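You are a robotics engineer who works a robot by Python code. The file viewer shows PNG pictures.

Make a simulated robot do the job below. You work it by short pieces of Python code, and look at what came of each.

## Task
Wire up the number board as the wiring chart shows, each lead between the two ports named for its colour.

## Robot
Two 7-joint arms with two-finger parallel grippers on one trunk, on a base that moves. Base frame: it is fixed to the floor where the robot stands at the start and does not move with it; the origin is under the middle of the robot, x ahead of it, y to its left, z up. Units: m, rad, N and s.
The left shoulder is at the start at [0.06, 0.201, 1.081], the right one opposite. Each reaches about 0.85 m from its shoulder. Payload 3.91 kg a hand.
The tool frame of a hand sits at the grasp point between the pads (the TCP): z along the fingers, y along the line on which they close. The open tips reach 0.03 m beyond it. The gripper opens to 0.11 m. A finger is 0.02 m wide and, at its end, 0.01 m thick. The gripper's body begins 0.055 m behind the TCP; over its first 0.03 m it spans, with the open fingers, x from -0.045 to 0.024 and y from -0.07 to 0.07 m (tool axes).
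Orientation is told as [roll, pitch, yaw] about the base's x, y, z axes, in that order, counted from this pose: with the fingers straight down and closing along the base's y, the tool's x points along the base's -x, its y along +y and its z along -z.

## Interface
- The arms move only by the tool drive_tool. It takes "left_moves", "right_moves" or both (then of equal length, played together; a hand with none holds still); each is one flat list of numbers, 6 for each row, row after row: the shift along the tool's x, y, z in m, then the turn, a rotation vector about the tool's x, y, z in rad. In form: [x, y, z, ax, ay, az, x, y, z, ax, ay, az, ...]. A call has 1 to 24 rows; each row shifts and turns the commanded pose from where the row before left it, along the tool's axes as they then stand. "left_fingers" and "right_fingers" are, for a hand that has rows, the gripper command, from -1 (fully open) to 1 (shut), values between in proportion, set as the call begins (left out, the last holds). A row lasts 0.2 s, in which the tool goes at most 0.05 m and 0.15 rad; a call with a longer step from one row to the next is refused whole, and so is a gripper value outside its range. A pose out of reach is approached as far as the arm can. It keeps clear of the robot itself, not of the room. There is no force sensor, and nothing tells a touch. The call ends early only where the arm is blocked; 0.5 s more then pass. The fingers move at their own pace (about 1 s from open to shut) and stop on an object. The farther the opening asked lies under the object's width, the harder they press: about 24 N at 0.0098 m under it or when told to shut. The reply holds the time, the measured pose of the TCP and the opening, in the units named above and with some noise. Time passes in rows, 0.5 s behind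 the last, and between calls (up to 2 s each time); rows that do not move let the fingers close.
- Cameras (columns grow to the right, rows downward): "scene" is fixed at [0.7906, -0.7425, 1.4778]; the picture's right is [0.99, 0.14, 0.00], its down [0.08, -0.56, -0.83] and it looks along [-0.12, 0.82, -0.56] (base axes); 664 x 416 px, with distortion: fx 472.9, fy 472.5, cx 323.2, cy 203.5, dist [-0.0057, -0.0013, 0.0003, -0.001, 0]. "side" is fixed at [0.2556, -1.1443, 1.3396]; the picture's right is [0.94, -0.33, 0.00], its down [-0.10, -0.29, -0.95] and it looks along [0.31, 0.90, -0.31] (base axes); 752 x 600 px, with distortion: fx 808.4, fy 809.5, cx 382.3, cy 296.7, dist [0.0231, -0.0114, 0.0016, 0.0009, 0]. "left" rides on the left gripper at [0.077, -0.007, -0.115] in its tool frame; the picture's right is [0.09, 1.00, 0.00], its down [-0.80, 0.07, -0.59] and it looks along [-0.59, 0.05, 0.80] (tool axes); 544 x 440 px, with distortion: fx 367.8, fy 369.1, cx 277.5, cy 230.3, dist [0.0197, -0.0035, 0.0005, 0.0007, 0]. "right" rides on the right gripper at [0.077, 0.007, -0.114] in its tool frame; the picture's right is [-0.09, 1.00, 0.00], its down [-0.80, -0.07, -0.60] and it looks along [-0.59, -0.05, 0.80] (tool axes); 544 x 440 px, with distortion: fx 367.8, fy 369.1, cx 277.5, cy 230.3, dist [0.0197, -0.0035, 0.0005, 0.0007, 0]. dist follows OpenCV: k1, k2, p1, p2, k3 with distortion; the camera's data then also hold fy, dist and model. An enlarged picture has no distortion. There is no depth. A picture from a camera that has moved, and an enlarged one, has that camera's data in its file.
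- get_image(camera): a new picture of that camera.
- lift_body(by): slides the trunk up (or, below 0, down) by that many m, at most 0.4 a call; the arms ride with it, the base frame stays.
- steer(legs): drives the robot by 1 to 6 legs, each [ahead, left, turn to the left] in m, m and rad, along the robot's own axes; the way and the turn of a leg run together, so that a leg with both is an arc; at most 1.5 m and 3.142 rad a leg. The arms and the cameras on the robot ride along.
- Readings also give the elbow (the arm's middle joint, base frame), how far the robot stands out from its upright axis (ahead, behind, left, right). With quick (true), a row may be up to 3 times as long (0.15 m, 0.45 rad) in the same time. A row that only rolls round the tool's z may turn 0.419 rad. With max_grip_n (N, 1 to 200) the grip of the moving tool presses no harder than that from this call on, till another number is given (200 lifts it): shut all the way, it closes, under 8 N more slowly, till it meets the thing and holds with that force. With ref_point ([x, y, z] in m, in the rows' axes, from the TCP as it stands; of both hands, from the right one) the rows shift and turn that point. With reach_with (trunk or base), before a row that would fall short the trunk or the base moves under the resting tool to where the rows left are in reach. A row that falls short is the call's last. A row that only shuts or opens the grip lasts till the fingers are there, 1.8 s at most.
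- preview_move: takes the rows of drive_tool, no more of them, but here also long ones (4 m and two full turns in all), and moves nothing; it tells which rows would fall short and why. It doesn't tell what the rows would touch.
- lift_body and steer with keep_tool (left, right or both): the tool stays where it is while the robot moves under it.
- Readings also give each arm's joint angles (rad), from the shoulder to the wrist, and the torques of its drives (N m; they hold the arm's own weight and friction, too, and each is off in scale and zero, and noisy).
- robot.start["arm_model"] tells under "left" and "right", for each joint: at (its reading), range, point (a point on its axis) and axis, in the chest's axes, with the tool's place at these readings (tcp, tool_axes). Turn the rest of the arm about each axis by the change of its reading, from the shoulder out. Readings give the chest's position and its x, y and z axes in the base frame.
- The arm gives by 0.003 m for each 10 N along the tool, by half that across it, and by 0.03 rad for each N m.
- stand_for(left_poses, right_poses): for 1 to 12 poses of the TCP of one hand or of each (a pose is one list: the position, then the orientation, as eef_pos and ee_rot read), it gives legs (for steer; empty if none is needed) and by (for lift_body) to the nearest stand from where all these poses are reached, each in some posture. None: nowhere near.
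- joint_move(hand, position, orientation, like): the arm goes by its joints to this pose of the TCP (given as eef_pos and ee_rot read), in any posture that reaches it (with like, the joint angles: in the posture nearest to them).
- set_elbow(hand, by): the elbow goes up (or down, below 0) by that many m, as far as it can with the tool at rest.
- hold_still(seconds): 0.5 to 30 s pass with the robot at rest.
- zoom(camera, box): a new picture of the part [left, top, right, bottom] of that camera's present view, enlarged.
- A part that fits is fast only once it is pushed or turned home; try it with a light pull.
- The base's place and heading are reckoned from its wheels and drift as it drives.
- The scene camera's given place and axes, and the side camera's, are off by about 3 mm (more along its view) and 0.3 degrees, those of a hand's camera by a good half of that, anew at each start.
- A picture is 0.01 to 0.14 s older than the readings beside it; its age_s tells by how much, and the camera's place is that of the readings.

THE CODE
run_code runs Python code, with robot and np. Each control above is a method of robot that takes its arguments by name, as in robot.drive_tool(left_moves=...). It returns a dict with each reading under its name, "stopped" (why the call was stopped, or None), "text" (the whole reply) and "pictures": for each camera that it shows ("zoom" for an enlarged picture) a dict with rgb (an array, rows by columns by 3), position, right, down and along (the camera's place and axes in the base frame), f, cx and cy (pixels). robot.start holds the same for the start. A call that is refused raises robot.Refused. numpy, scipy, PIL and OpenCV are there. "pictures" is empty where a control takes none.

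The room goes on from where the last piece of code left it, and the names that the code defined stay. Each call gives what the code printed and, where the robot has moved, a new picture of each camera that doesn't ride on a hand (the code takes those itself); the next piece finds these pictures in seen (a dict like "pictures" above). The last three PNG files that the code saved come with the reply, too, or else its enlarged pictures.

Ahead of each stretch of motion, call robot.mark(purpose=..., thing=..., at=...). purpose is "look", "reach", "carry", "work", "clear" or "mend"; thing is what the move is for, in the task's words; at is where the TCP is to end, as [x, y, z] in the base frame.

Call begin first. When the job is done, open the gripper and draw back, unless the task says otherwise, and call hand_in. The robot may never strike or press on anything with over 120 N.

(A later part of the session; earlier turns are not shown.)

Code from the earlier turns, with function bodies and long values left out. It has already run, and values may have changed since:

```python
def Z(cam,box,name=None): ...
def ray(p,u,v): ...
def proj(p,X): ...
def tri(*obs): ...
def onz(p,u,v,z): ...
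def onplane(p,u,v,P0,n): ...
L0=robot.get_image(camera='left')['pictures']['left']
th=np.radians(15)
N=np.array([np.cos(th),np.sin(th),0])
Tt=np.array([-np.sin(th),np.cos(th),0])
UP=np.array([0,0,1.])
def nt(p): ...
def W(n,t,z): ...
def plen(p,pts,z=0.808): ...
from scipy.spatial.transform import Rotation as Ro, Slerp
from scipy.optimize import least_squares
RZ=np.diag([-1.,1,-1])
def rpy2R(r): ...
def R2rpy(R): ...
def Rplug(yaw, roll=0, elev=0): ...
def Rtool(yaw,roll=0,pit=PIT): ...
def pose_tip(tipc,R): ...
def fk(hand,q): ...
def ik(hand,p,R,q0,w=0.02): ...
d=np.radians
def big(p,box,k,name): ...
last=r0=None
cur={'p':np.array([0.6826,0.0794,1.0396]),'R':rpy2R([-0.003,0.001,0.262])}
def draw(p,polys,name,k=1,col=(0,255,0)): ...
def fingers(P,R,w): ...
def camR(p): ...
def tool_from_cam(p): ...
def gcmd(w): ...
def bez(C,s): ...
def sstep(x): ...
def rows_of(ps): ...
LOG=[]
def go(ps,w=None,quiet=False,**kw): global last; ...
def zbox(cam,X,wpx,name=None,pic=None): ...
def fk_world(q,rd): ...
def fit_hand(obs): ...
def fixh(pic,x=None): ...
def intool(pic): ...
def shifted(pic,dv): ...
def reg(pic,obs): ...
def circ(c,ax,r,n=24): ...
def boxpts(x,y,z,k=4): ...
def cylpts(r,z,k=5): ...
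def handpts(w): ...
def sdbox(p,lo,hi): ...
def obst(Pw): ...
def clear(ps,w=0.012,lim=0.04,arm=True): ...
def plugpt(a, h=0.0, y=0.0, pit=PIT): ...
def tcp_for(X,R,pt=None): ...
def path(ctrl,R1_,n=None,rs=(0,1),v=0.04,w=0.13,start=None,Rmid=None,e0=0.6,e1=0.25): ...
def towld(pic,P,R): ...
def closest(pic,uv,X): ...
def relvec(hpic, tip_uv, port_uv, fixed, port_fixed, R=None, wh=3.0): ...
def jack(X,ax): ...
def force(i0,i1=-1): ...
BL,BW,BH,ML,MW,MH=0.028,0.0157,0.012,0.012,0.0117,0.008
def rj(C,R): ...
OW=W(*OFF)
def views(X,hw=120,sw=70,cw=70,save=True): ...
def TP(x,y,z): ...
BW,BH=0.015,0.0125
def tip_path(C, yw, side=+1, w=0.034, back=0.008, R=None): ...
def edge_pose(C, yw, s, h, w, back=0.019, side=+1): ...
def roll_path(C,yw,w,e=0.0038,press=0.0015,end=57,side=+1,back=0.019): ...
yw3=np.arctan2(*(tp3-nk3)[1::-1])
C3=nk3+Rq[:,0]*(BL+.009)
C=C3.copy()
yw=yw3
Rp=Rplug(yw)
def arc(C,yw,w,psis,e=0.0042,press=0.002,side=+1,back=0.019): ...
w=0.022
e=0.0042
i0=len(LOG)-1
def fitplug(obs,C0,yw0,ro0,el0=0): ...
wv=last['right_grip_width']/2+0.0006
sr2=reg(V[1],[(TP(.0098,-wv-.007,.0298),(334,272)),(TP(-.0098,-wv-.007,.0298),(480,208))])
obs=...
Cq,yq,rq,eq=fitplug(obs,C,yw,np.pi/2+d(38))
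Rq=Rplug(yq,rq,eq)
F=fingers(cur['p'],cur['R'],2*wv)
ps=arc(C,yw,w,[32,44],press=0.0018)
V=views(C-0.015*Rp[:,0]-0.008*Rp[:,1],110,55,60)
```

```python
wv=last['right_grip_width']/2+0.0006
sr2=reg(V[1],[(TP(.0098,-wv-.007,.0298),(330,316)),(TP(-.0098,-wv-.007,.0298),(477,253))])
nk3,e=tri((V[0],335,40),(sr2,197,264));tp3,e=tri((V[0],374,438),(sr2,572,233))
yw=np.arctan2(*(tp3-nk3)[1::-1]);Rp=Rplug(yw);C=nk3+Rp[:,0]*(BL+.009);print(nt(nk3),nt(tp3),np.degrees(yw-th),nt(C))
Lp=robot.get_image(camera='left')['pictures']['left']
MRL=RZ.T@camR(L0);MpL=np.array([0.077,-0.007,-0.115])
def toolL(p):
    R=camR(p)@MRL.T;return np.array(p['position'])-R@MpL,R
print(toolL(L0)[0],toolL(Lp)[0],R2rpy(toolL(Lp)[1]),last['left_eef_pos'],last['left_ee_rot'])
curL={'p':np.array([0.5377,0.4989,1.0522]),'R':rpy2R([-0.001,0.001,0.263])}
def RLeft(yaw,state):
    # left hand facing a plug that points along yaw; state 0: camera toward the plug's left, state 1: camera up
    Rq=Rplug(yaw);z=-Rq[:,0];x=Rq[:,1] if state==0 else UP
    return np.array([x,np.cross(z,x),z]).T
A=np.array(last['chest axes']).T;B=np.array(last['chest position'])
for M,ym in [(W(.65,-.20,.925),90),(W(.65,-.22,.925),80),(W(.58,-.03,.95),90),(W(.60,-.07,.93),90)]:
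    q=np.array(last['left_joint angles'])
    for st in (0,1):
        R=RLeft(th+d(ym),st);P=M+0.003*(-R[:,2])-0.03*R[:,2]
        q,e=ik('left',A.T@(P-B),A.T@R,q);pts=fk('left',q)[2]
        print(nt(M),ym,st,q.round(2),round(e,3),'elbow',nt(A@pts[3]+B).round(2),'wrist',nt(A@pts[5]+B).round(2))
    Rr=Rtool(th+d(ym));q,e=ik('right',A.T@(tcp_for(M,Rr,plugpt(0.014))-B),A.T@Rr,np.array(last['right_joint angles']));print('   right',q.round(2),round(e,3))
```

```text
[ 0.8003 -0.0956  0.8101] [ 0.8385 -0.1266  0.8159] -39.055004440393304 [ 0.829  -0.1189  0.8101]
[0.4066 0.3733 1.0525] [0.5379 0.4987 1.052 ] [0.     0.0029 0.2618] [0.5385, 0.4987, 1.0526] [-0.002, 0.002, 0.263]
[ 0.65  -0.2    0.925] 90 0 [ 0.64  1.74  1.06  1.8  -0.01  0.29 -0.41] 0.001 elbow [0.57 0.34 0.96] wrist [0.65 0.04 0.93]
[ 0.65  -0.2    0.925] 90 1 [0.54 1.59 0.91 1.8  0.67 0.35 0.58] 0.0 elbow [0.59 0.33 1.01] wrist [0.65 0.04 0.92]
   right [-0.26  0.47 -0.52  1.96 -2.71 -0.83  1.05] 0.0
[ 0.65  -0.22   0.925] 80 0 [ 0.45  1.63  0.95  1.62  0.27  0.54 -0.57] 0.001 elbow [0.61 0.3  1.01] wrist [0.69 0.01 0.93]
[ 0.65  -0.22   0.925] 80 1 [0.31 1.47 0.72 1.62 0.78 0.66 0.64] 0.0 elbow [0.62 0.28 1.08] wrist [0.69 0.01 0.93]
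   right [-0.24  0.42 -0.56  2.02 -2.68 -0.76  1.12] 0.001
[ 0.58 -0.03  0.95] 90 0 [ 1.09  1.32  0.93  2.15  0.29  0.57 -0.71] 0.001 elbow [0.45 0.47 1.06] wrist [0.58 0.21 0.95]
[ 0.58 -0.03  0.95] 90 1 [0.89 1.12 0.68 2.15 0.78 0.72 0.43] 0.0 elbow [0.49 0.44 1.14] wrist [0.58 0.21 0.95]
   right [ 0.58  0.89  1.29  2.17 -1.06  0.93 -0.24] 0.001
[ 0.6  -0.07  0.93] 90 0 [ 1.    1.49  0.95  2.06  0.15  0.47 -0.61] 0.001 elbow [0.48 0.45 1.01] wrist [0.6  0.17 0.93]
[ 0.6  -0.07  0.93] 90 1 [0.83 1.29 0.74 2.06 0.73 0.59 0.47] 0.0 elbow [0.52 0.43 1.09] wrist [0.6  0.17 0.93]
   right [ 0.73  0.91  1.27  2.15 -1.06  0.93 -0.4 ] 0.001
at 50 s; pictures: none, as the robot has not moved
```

```python
def rows_from(ps,st):
    p,R=st['p'],st['R'];rows=[]
    for p1,R1_ in ps:
        rows+=list(R.T@(p1-p))+list(Ro.from_matrix(R.T@R1_).as_rotvec());p,R=p1,R1_
    return [round(float(x),6) for x in rows]
def pad(ps,n,st): 
    return list(ps)+[ps[-1] if len(ps) else (st['p'],st['R'])]*(n-len(ps))
def go2(pr=None,pl=None,wr=None,wl=None,quiet=False,**kw):
    global last
    n=max(len(pr or []),len(pl or []))
    if pr is not None: pr=pad(pr,n,cur)
    if pl is not None: pl=pad(pl,n,curL)
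    for i in range(0,n,24):
        a=dict(kw)
        if pr is not None:
            a['right_moves']=rows_from(pr[i:i+24],cur)
            if wr is not None: a['right_fingers']=gcmd(wr)
        if pl is not None:
            a['left_moves']=rows_from(pl[i:i+24],curL)
            if wl is not None: a['left_fingers']=gcmd(wl)
        last=robot.drive_tool(**a)
        if pr is not None: cur['p'],cur['R']=pr[i:i+24][-1]
        if pl is not None: curL['p'],curL['R']=pl[i:i+24][-1]
        if last['stopped']: print('STOPPED',last['stopped']);print(last['text']);break
    LOG.append(dict(q=last['right_joint angles'],tau=last['right_joint torques'],qL=last['left_joint angles'],tauL=last['left_joint torques']))
    if not quiet:
        for h,st in (('right',cur),('left',curL)):
            P=np.array(last[h+'_eef_pos']);R=rpy2R(last[h+'_ee_rot'])
            print(h,'t',last['clock'],'tip',nt(P+.03*R[:,2]),'err',(nt(P-st['p'])*1e3).round(1),(nt(Ro.from_matrix(R@st['R'].T).as_rotvec())*1e3).round(1),'w',last[h+'_grip_width'],'q',last[h+'_joint angles'],'elbow',nt(np.array(last[h+'_elbow'])).round(3))
def clear2(ps,hand,w=0.012,lim=0.045,q=None,show=False):
    H=handpts(w);best={};q=np.array(last[hand+'_joint angles']) if q is None else q;A=np.array(last['chest axes']).T;B=np.array(last['chest position']);mx=0;clouds=[]
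    for i,(P,R) in enumerate(ps):
        parts={k:P+v@R.T for k,v in H.items()}
        q1,e=ik(hand,A.T@(P-B),A.T@R,q);mx=max(mx,np.abs(q1-q).max());q=q1;pts=fk(hand,q)[2]
        if show: print('   ',i,q.round(2))
        clouds.append(np.vstack(list(parts.values())))
        parts['forearm']=B+np.array([pts[3]+(pts[5]-pts[3])*s for s in np.linspace(0,1,10)])@A.T
        for k,v in parts.items():
            for o,dd in obst(v).items():
                if k=='forearm': dd-=0.06
                if dd<best.get((k,o),(9,0))[0]: best[(k,o)]=(round(float(dd),4),i)
    print(hand,{k:v for k,v in best.items() if v[0]<lim},'q end',q.round(2),'max step',round(mx,2),'elbow',nt(A@pts[3]+B).round(2));return clouds
from scipy.spatial import cKDTree
def gaps(ca,cb): return [round(float(cKDTree(a).query(b)[0].min()),3) for a,b in zip(ca,cb)]
Rb2=Rtool(yw);tipg=C-0.014*Rp[:,0];tipg[2]=C[2]-0.0075+0.0042+0.002
Pg=pose_tip(tipg,Rb2);PF=Rb2.T@(C-Pg);print('front centre in tool',PF,plugpt(0.014,0.0013))
ym=th+d(88);M=W(.635,-.20,.945);Rm=Rtool(ym);Pm=M-Rm@PF
pr=path([Pg+0.07*UP,Pm+0.0*UP-0.05*Tt+0.07*N,Pm],Rm,rs=(0.08,0.95),start=(Pg,Rb2),n=21)
RL0=RLeft(ym,0);ax=Rplug(ym)[:,0];PLm=M+(0.012+0.014)*ax-0.03*RL0[:,2]
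pl=path([W(.60,.25,1.04),PLm+0.16*ax+0.01*UP,PLm],RL0,rs=(0,0.7),start=(curL['p'],curL['R']),n=21)
ca=clear2(pr,'right',show=True);cb=clear2(pl,'left',w=0.03,show=True);print(gaps(ca,cb))
```

```text
front centre in tool [-0.0132 -0.      0.0347] [-0.0132  0.      0.0347]
    0 [-0.36  1.05 -0.03  1.52 -1.09  0.77  1.85]
    1 [-0.35  0.99 -0.02  1.58 -1.13  0.72  1.78]
    2 [-0.32  0.93 -0.01  1.66 -1.17  0.67  1.7 ]
    3 [-0.28  0.87  0.    1.72 -1.22  0.61  1.59]
    4 [-0.24  0.81  0.02  1.78 -1.24  0.55  1.47]
    5 [-0.18  0.75  0.05  1.83 -1.26  0.5   1.33]
    6 [-0.11  0.71  0.1   1.87 -1.25  0.45  1.16]
    7 [-0.02  0.66  0.16  1.91 -1.21  0.42  0.96]
    8 [ 0.1   0.63  0.26  1.93 -1.14  0.41  0.73]
    9 [ 0.23  0.61  0.37  1.94 -1.06  0.42  0.48]
    10 [ 0.37  0.6   0.5   1.95 -0.98  0.45  0.23]
    11 [ 0.5   0.6   0.62  1.95 -0.9   0.5  -0.  ]
    12 [ 0.63  0.61  0.74  1.95 -0.83  0.56 -0.22]
    13 [ 0.73  0.62  0.84  1.94 -0.78  0.63 -0.42]
    14 [ 0.82  0.63  0.93  1.94 -0.73  0.7  -0.6 ]
    15 [ 0.89  0.65  1.01  1.93 -0.7   0.78 -0.76]
    16 [ 0.95  0.65  1.06  1.94 -0.67  0.85 -0.89]
    17 [ 0.99  0.66  1.11  1.94 -0.66  0.9  -0.99]
    18 [ 1.01  0.66  1.14  1.96 -0.65  0.94 -1.06]
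    19 [ 1.03  0.66  1.16  1.97 -0.64  0.96 -1.1 ]
    20 [ 1.04  0.64  1.18  2.02 -0.64  0.93 -1.09]
right {('finger', 'table'): (0.0257, 0)} q end [ 1.04  0.64  1.18  2.02 -0.64  0.93 -1.09] max step 0.25 elbow [ 0.4  -0.49  1.28]
    0 [ 0.22  0.19 -0.07  1.75 -0.28  1.14 -0.18]
    1 [ 0.24  0.18 -0.06  1.79 -0.19  1.13 -0.22]
    2 [ 0.25  0.18 -0.04  1.82 -0.08  1.12 -0.26]
    3 [ 0.28  0.2  -0.03  1.85  0.03  1.11 -0.32]
    4 [ 0.3   0.22 -0.01  1.88  0.15  1.1  -0.39]
    5 [ 0.33  0.25  0.01  1.9   0.26  1.1  -0.46]
    6 [ 0.37  0.29  0.04  1.93  0.37  1.09 -0.54]
    7 [ 0.4   0.34  0.07  1.95  0.48  1.09 -0.62]
    8 [ 0.43  0.4   0.1   1.97  0.58  1.09 -0.7 ]
    9 [ 0.46  0.46  0.14  1.98  0.67  1.09 -0.78]
    10 [ 0.48  0.54  0.18  2.    0.76  1.09 -0.86]
    11 [ 0.51  0.64  0.23  2.    0.84  1.08 -0.95]
    12 [ 0.52  0.74  0.28  2.    0.92  1.08 -1.03]
    13 [ 0.52  0.86  0.33  1.99  0.99  1.07 -1.12]
    14 [ 0.5   0.97  0.37  1.97  1.06  1.04 -1.19]
    15 [ 0.44  1.04  0.4   1.96  1.12  0.96 -1.23]
    16 [ 0.39  1.1   0.43  1.94  1.18  0.9  -1.27]
    17 [ 0.35  1.15  0.46  1.92  1.23  0.85 -1.31]
    18 [ 0.32  1.19  0.48  1.91  1.27  0.81 -1.33]
    19 [ 0.29  1.22  0.5   1.89  1.3   0.78 -1.35]
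    20 [ 0.27  1.24  0.51  1.88  1.32  0.76 -1.37]
left {} q end [ 0.27  1.24  0.51  1.88  1.32  0.76 -1.37] max step 0.12 elbow [0.61 0.29 1.16]
[0.265, 0.262, 0.263, 0.266, 0.274, 0.267, 0.257, 0.25, 0.241, 0.228, 0.214, 0.201, 0.188, 0.174, 0.158, 0.137, 0.109, 0.086, 0.066, 0.049, 0.033]
at 50 s; pictures: none, as the robot has not moved
```

```python
robot.mark(purpose='reach',thing='blue lead, plug for CONTROLLER DATA',at=list(Pg))
go(path([Pg],Rb2,n=2),quiet=True)
h24=go([(cur['p'],cur['R'])],w=0)
V=views(C-0.01*Rp[:,0],110,55,60)
print(robot.preview_move(right_moves=rows_from(pr,cur),left_moves=rows_from(pl,curL))['text'])
```

```text
t 51.4 tip(ntz) [ 0.8197 -0.1113  0.8067] err mm [ 1.68 -1.03 -2.13] rot err mrad [-6.4  4.1 -1.3] read-cam [-1.5 -0.3 -1.1] w 0.0121
   q [-0.368, 1.129, -0.051, 1.473, -1.105, 0.749, 1.892] tau [-5.72, -17.48, 2.84, -4.33, -0.25, 0.47, -0.28] elbow [ 0.587 -0.177  1.256] chest z 1.0826
every row is in reach
at 51 s; pictures: scene, side, a.png, b.png, c.png
```

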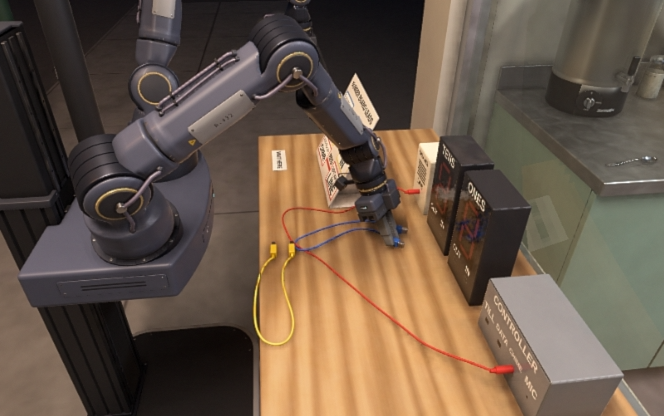

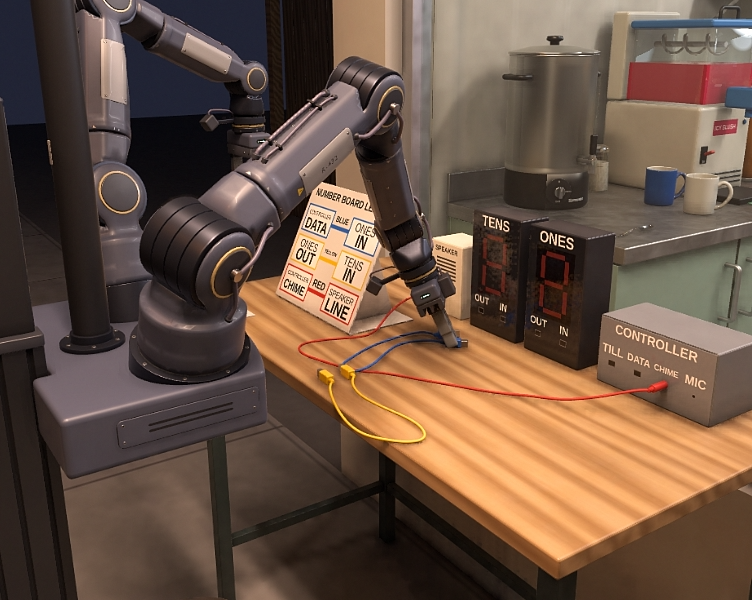

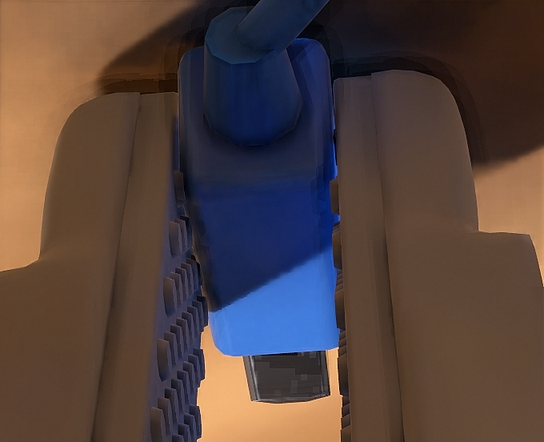

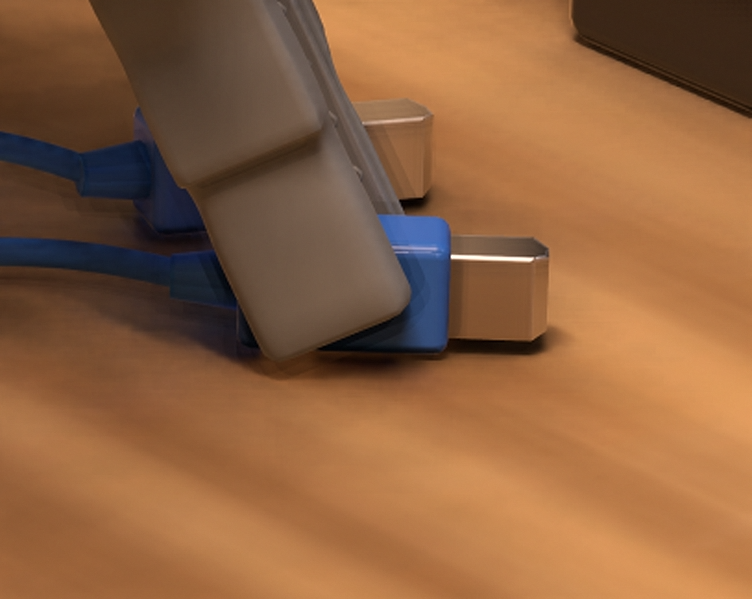

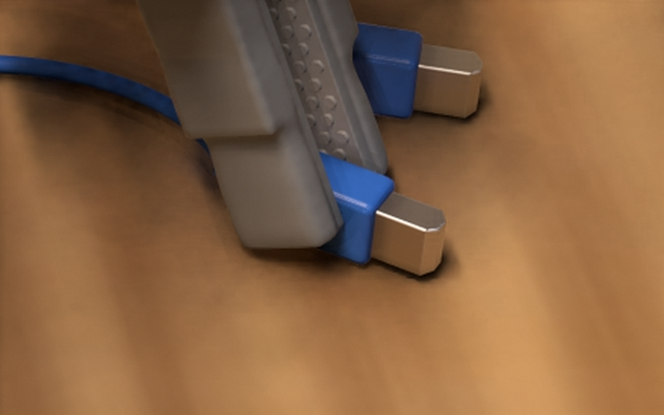

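```python
hGrip=V[0]
robot.mark(purpose='carry',thing='blue lead, plug to the left hand for a quarter turn',at=list(Pm))
go2(pr,pl,wl=0.026)
def Lview(X,wpx,name=None):
    pic=robot.get_image(camera='left')['pictures']['left']
    return toL(zbox('left',X,wpx,name,toL(pic)))
HXL=np.zeros(6)
def toL(pic):
    q=dict(pic);Rc=curL['R']@Ro.from_rotvec(HXL[3:6]).as_matrix()@MRL
    q['position']=curL['p']+curL['R']@(MpL+HXL[:3]);q['right'],q['down'],q['along']=Rc.T;return q
def Rview(X,wpx,name=None):
    hp=towld(robot.get_image(camera='right')['pictures']['right'],cur['p'],cur['R'])
    return towld(zbox('right',X,wpx,name,hp),cur['p'],cur['R'])
vl=Lview(M+0.015*ax,150,'a.png');vr=Rview(M+0.01*ax,110,'b.png');vs=zbox('side',M+0.015*ax-OW,90,'c.png')
```

```text
right t 56.7 tip [ 0.6347 -0.2141  0.9428] err [ 0.2 -0.1 -0.9] [ 0.8  4.5 -6.6] w 0.0121 q [1.035, 0.628, 1.154, 2.023, -0.623, 0.915, -1.094] elbow [ 0.405 -0.488  1.281]
left t 56.7 tip [ 0.6364 -0.175   0.9436] err [ 0.5 -1.  -1.3] [ 1.9  1.9 -1.9] w 0.0258 q [0.278, 1.241, 0.513, 1.881, 1.316, 0.757, -1.374] elbow [0.607 0.289 1.156]
at 57 s; pictures: scene, side, a.png, b.png, c.png
```

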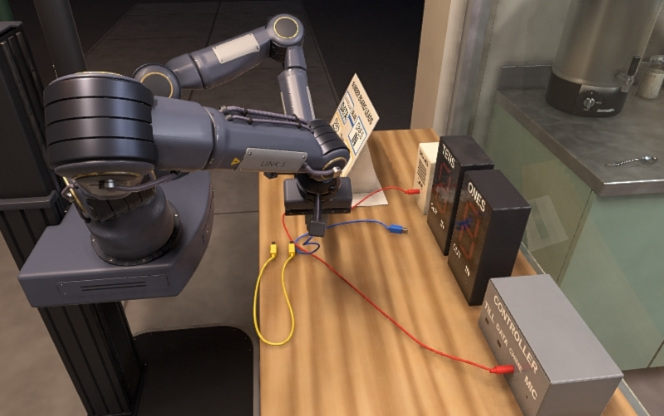

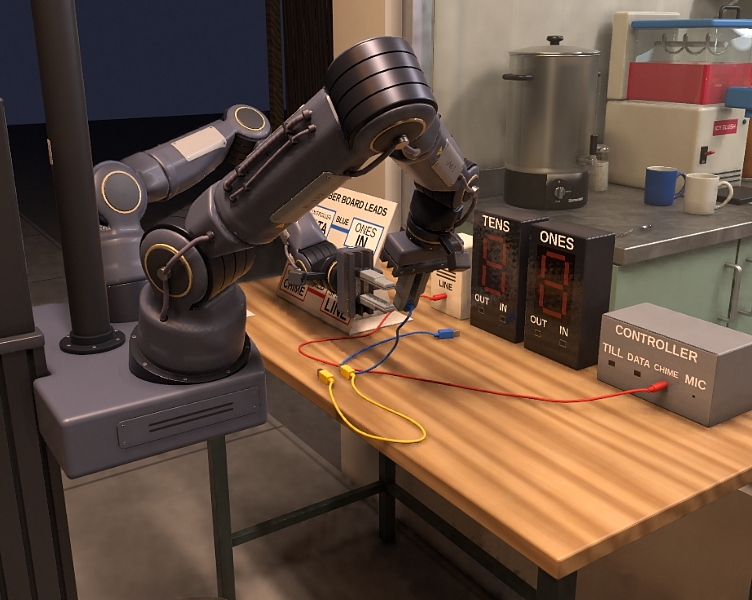

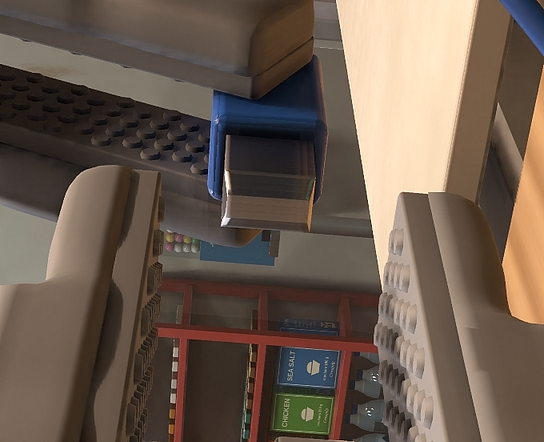

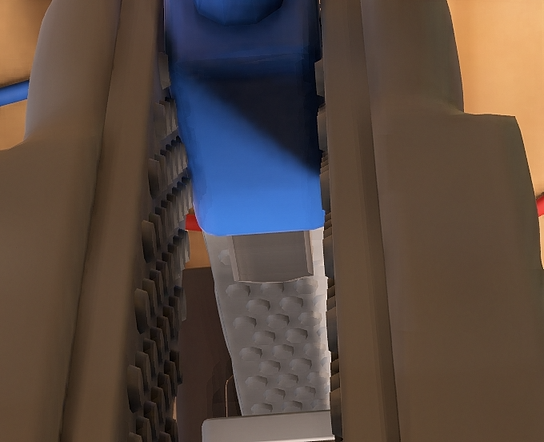

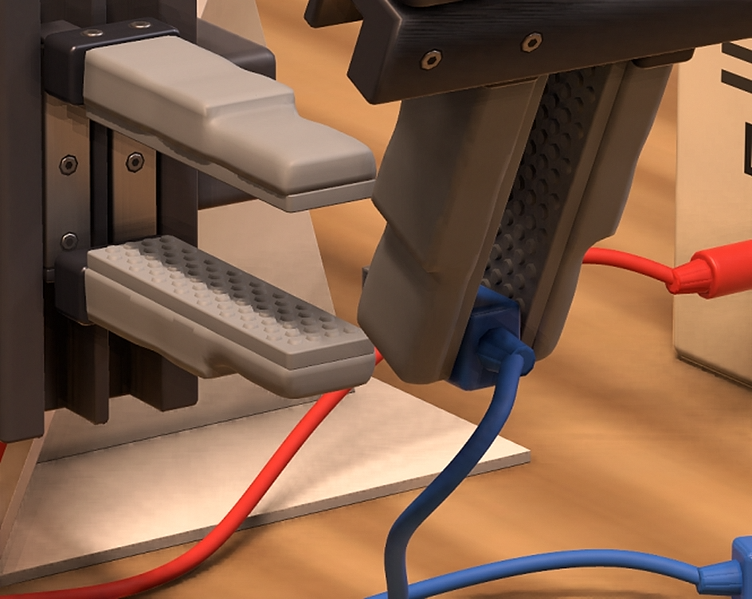

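```python
def TL(x,y,z): return curL['p']+curL['R']@np.array([x,y,z])
def fitL(obs):
    def f(x):
        r=[]
        for pic,Xt,uv in obs:
            q=dict(pic);Rc=Ro.from_rotvec(x[3:6]).as_matrix()@MRL;q['position']=MpL+x[:3];q['right'],q['down'],q['along']=Rc.T
            r+=list((proj(q,np.array(Xt))-uv)/(pic['f']/900))
        return np.r_[r,x[:3]/0.002,x[3:6]/0.003]
    s=least_squares(f,np.zeros(6));print((s.x*1e3).round(2),s.fun.round(1));return s.x
wl=last['left_grip_width']/2+0.0006
big(L0,(110,120,190,200),8,'a.png');big(L0,(380,145,460,225),8,'b.png')
HXL=fitL([(vl,(.0098,-wl,.03),(161,171)),(vl,(.0098,wl,.03),(399,193))])
vl=toL(vl)
sl_=reg(vs,[(TL(.0098,wl,.0298),(286,353)),(TL(-.0098,wl,.0298),(373,339)),(TL(.0098,-wl,.0298),(287,212)),(TL(-.0098,-wl,.0298),(375,199))]);print(nt(sl_['position']-vs['position']),nt(curL['R'][:,1]))
def fitpos(obs,R):
    A=np.zeros((3,3));b=np.zeros(3);Ms=[]
    for pic,bb,uv in obs:
        o,dd=ray(pic,*uv);Mx=np.eye(3)-np.outer(dd,dd);o=o-R@(np.array(bb)*1e-3);A+=Mx;b+=Mx@o;Ms.append((Mx,o))
    X=np.linalg.solve(A,b);print('res mm',[round(float(np.linalg.norm(Mx@(X-o))*1e3),2) for Mx,o in Ms]);return X
Rq=Rplug(ym,np.pi/2)
CL=fitpos([(vl,(12.3,0,0),(267,214)),(sl_,(-37,0,0),(522,358))],Rq)
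print('front centre in left tool mm',(curL['R'].T@(CL-curL['p'])*1e3).round(1),nt(CL),nt(M))
FL=fingers(curL['p'],curL['R'],2*wl)
draw(vl,rj(CL,Rq)+FL,'c.png',2)
```

```text
[-2.27  0.08  3.54  0.55 -0.21 -0.96] [ 0.9  0.8 -1.  -0.8 -1.1  0.   1.8  0.2 -0.1 -0.3]
[-0.0041  0.0015 -0.0035] [ 0. -0. -1.]
res mm [0.36, 0.36]
front centre in left tool mm [-1.  -1.  55.6] [ 0.636  -0.1996  0.946 ] [ 0.635 -0.2    0.945]
at 57 s; pictures: a.png, b.png, c.png
```

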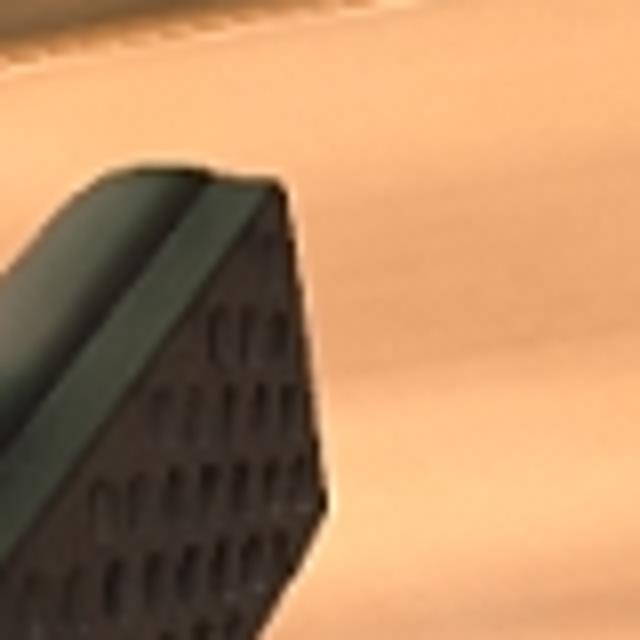

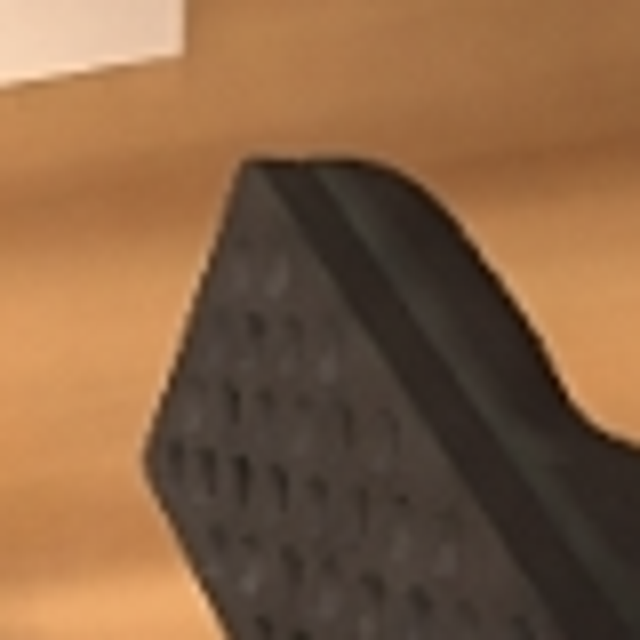

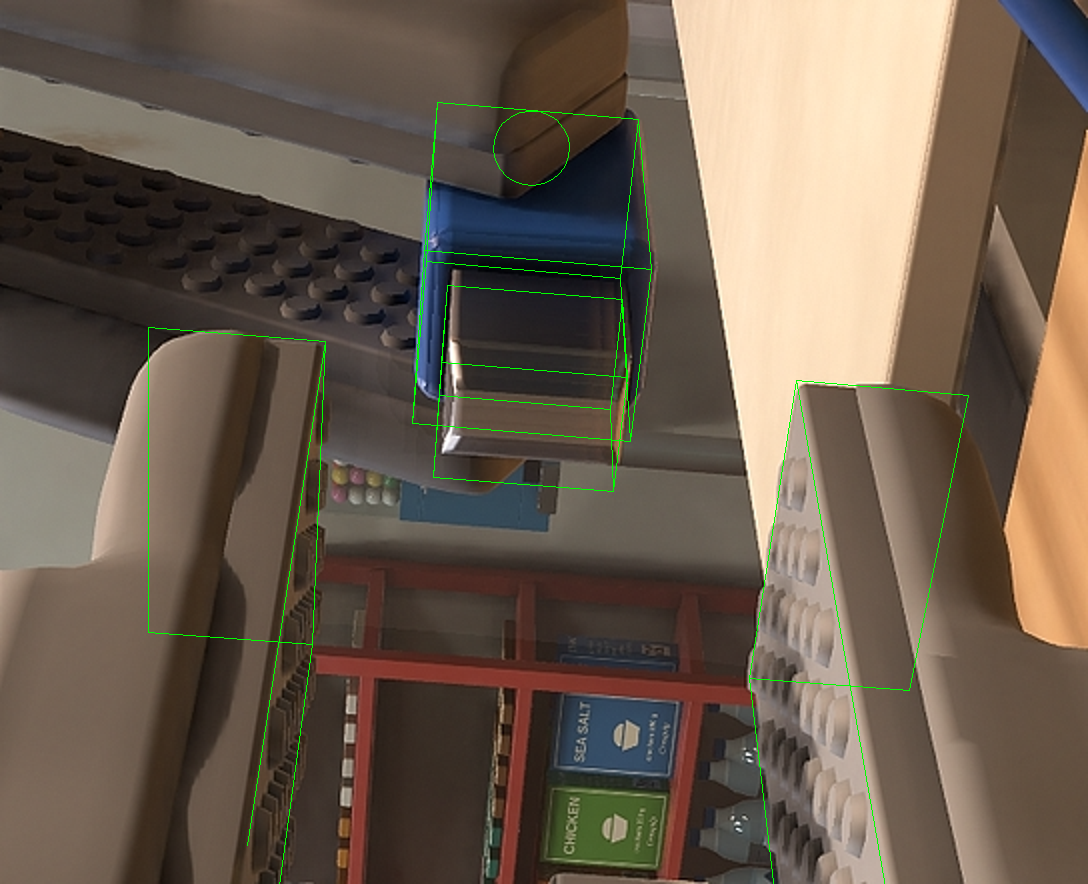

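```python
HXL=fitL([(vl,(.0098,-wl,.03),(161,171)),(vl,(.0098,wl,.03),(399,193)),(L0,(.0098,-.0556,.03),(145.0,142.1)),(L0,(-.0098,-.0556,.03),(150.7,183.3)),(L0,(.0098,.0556,.03),(410.3,164.6)),(L0,(-.0098,.0556,.03),(397.4,202.7))])
vl=toL(vl)
CL=fitpos([(vl,(12.3,0,0),(267,209)),(sl_,(-37,0,0),(522,358))],Rq)
c=curL['R'].T@(CL-curL['p']);print((c*1e3).round(1))
tgt=curL['p']+curL['R']@(c-np.array([0,0,0.0322]))
robot.mark(purpose='reach',thing='blue lead, metal tip of the plug',at=list(tgt))
go2(pl=path([tgt],curL['R'],start=(curL['p'],curL['R']),n=3))
vl=Lview(M+0.005*ax,130,'a.png');vr=Rview(M+0.005*ax,110,'b.png');vs=zbox('side',M+0.005*ax-OW,70,'c.png')
```

```text
[-1.57 -0.01  2.2   0.55 -1.68 -2.28] [ 1.4 -0.1 -2.  -1.7  0.4 -0.4  0.   1.6  0.4 -0.7 -0.3  1.5 -0.8 -0.
  1.1  0.2 -0.6 -0.8]
res mm [0.45, 0.45]
[-0.7 -1.  55.9]
right t 57.7 tip [ 0.6347 -0.2142  0.9427] err [ 0.2 -0.2 -1. ] [ 0.8  4.5 -6.6] w 0.0121 q [1.035, 0.628, 1.154, 2.023, -0.623, 0.915, -1.094] elbow [ 0.405 -0.488  1.281]
left t 57.7 tip [ 0.6332 -0.1983  0.9449] err [-2.6 -0.5 -1. ] [ 1.9  1.9 -1.9] w 0.0258 q [0.237, 1.279, 0.545, 1.857, 1.363, 0.714, -1.401] elbow [0.618 0.272 1.146]
at 58 s; pictures: scene, side, a.png, b.png, c.png
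```

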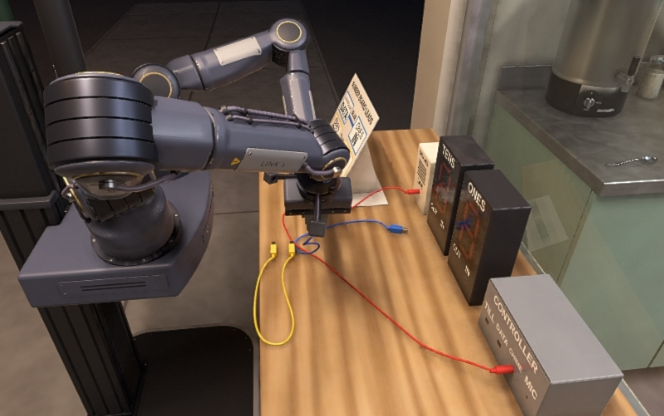

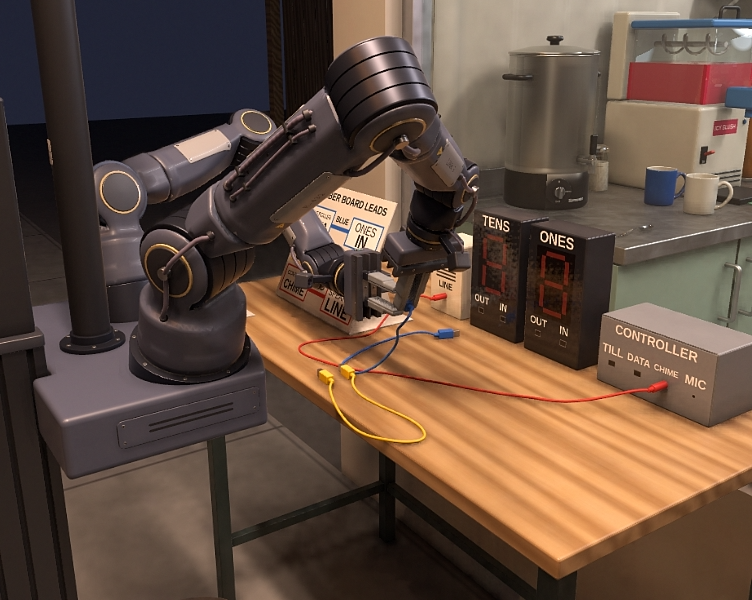

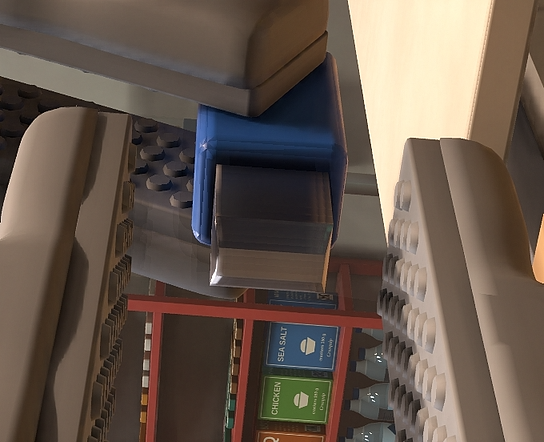

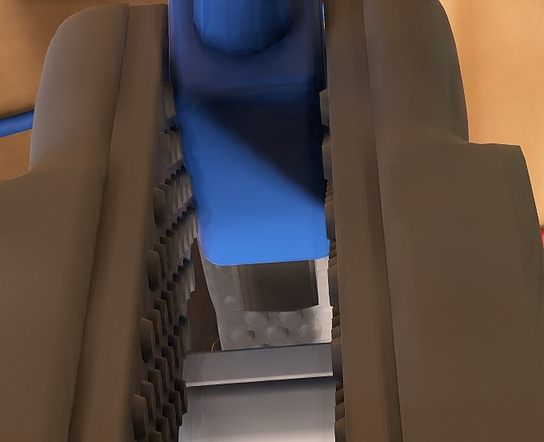

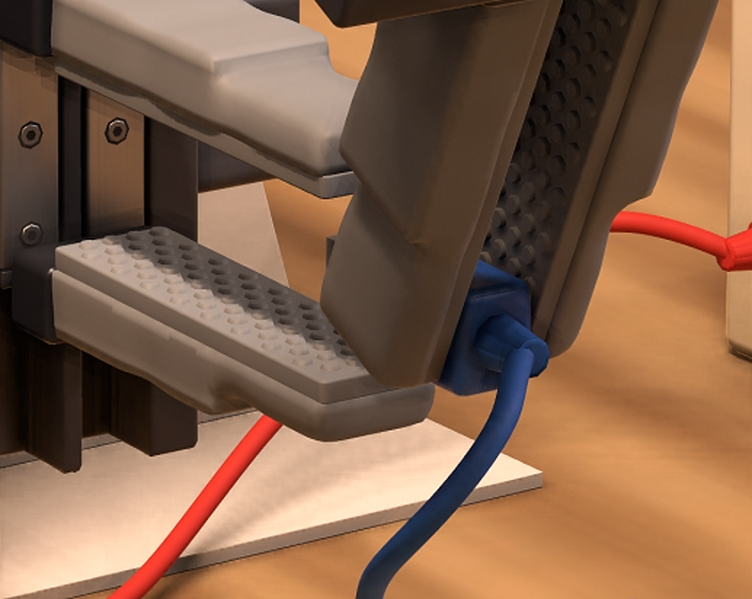

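```python
sl_=reg(vs,[(TL(.0098,wl,.0298),(321,393)),(TL(.0098,-wl,.0298),(323,197))]);print(nt(sl_['position']-vs['position']))
CL=fitpos([(vl,(12.3,0,0),(270,263)),(sl_,(-37,0,0),(535,358))],Rq)
c=curL['R'].T@(CL-curL['p']);print((c*1e3).round(1))
FL=fingers(curL['p'],curL['R'],2*wl)
draw(vl,rj(CL,Rq)+FL,'a.png',2);draw(sl_,rj(CL,Rq)+FL,'b.png');draw(vr,rj(CL,Rq)+FL,'c.png')
```

```text
[-0.0042  0.0016 -0.0033]
res mm [0.46, 0.46]
[-0.4  0.6 32.2]
at 58 s; pictures: a.png, b.png, c.png
```

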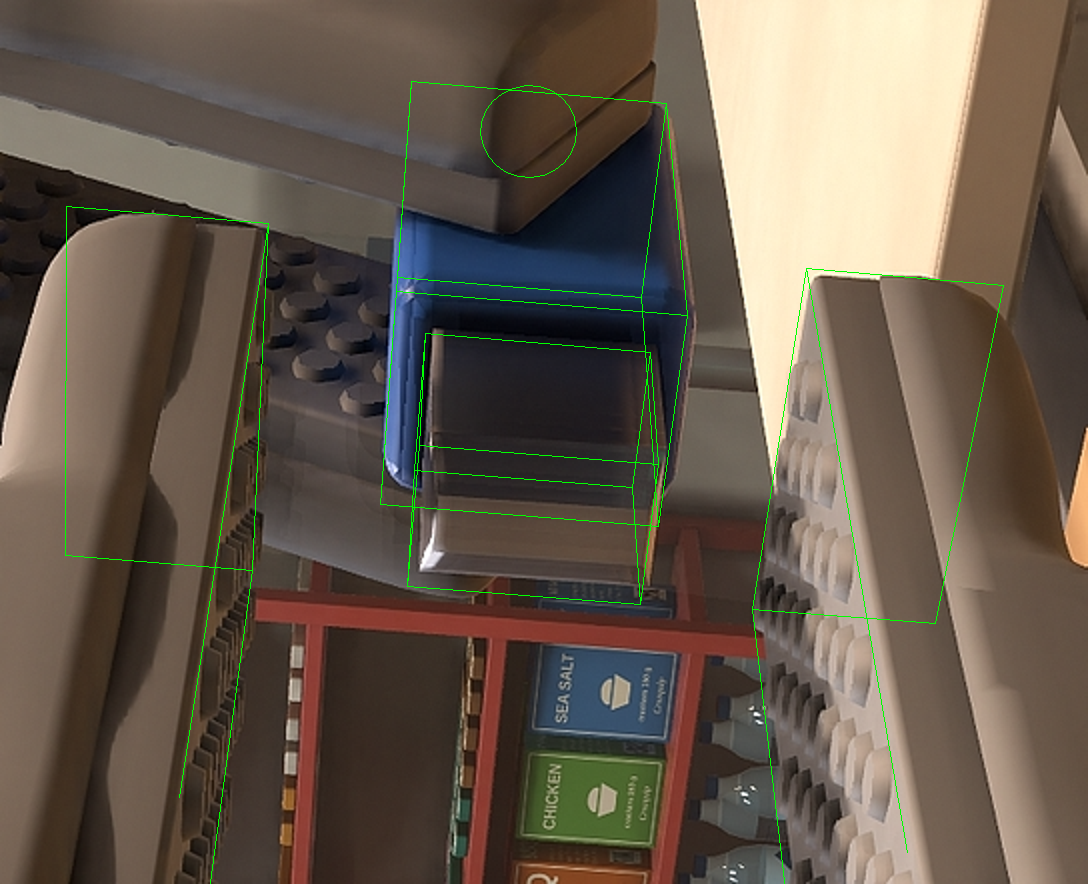

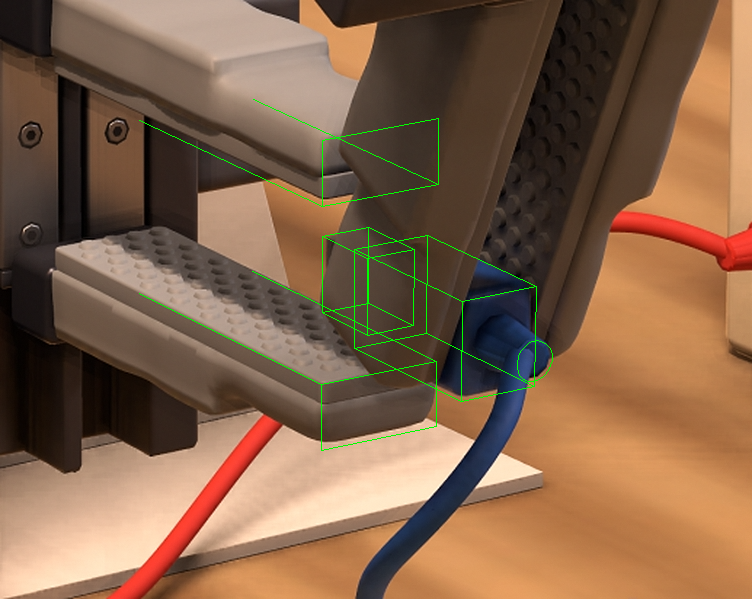

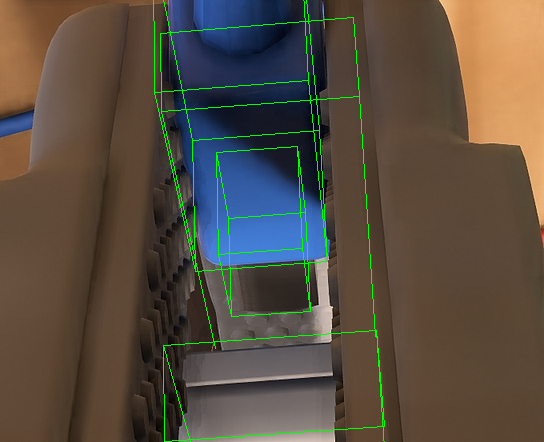

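```python
def stay(st,n=1): return [(st['p'],st['R'])]*n
robot.mark(purpose='work',thing='blue lead, turn the plug a quarter to suit the port',at=list(curL['p']))
go2(pl=stay(curL),wl=0)
if 0.008<last['left_grip_width']<0.013:
    go2(pr=stay(cur),wr=0.027,quiet=True)
    R1_=RLeft(ym,1);sl=Slerp([0,1],Ro.from_matrix([curL['R'],R1_]))
    plr=[(curL['p'],sl(s).as_matrix()) for s in (0.14,0.38,0.63,0.87,1)]
    go2(pl=plr)
vl=Lview(M+0.005*ax,130,'a.png');vr=Rview(M-0.01*ax,130,'b.png');vs=zbox('side',M+0.005*ax-OW,70,'c.png')
```

```text
right t 58.5 tip [ 0.6348 -0.2142  0.9432] err [ 0.3 -0.3 -0.5] [ 0.8  2.7 -5.4] w 0.0121 q [1.037, 0.627, 1.155, 2.023, -0.621, 0.916, -1.096] elbow [ 0.405 -0.488  1.281]
left t 58.5 tip [ 0.633  -0.1984  0.9445] err [-2.7 -0.7 -1.4] [ 3.9  3.9 -1.9] w 0.0105 q [0.236, 1.279, 0.545, 1.857, 1.363, 0.71, -1.4] elbow [0.615 0.273 1.148]
right t 60.8 tip [ 0.634  -0.2148  0.9424] err [-0.4 -0.8 -1.3] [ 0.8  4.5 -4.6] w 0.027 q [1.033, 0.634, 1.148, 2.025, -0.628, 0.911, -1.094] elbow [ 0.403 -0.488  1.279]
left t 60.8 tip [ 0.6346 -0.1983  0.9451] err [-1.1 -0.6 -0.9] [ 0.2 -0.  -0.5] w 0.0105 q [0.152, 1.243, 0.438, 1.854, 1.442, 0.817, 0.143] elbow [0.619 0.252 1.168]
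at 61 s; pictures: scene, side, a.png, b.png, c.png
```

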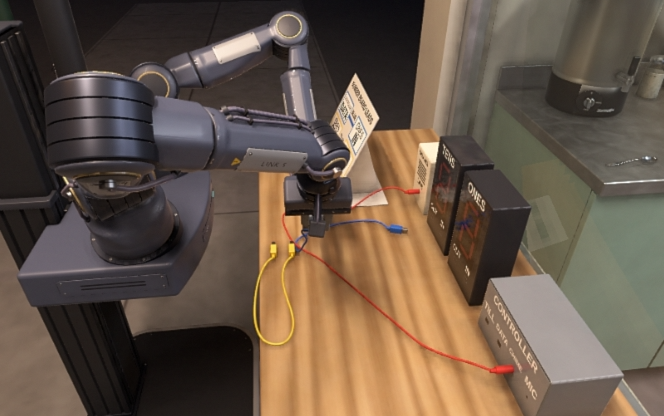

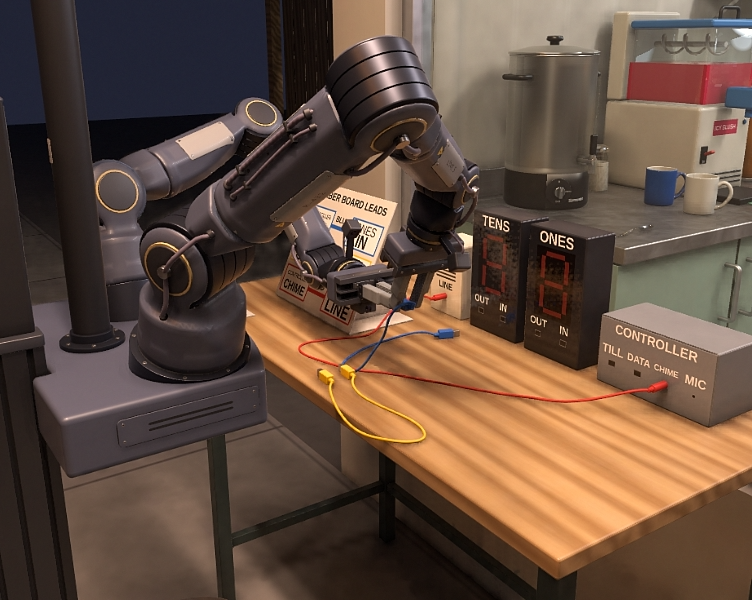

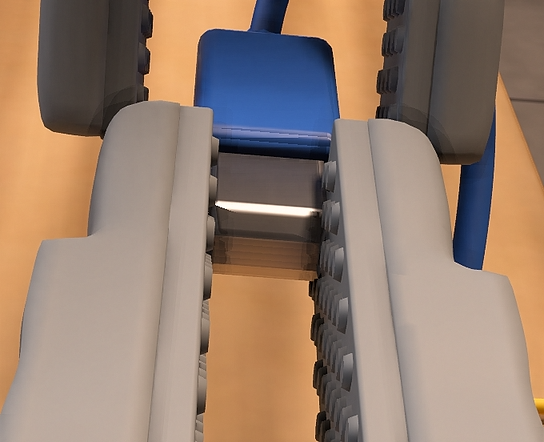

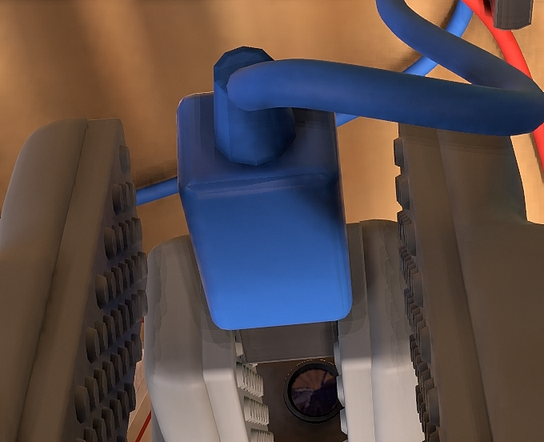

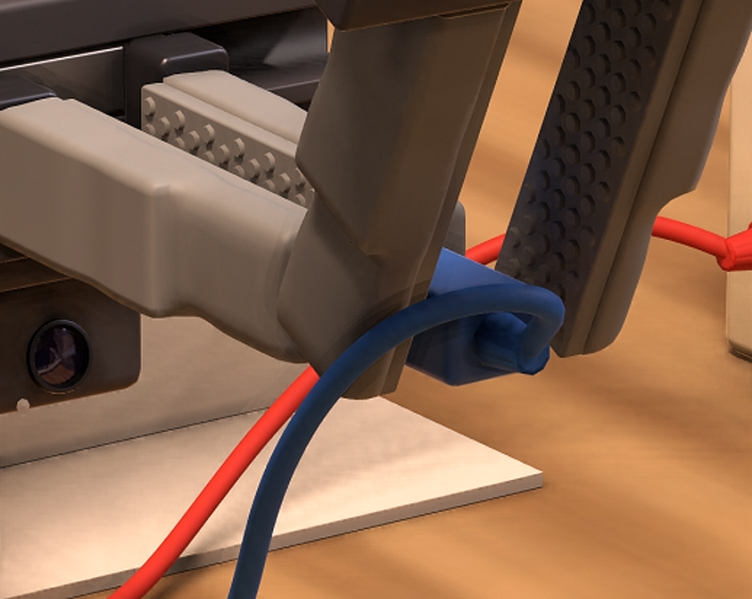

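```python
wv=last['right_grip_width']/2+0.0006
vs_=reg(vs,[(TP(.0098,-wv,.0298),(549,356))]);print(nt(vs_['position']-vs['position']))
obs=[(vr,(-37,0,0),(242,71)),(vr,(-27.6,-7.1,5.9),(181,187)),(vr,(-27.6,7.1,5.9),(339,175)),(vr,(-.4,-7.1,5.9),(216,328)),(vr,(-.4,7.1,5.9),(351,316)),(vr,(-27.6,-7.1,-5.9),(180,98)),(vs_,(-37,0,0),(533,354)),(vs_,(-27.6,7.1,-5.9),(452,385))]
Cq,yq,rq,eq=fitplug(obs,M,ym,0)
Rq=Rplug(yq,rq,eq);print('front centre in right tool',cur['R'].T@(Cq-cur['p']),PF)
draw(vr,rj(Cq,Rq)+fingers(cur['p'],cur['R'],2*wv),'a.png',2);draw(vs_,rj(Cq,Rq)+fingers(cur['p'],cur['R'],2*wv),'b.png')
CLn=TL(0,0,.0322);draw(vl,rj(CLn,Rplug(ym)),'c.png',1)
```

```text
[-0.0036  0.0012 -0.0035]
C [ 0.6348 -0.2009  0.9465] yaw 88.8 roll -2.4 elev -1.5 res [0.33 0.31 0.79 0.58 0.36 0.71 0.86 0.24]
front centre in right tool [-0.013   0.0002  0.033 ] [-0.0132 -0.      0.0347]
at 61 s; pictures: a.png, b.png, c.png
```

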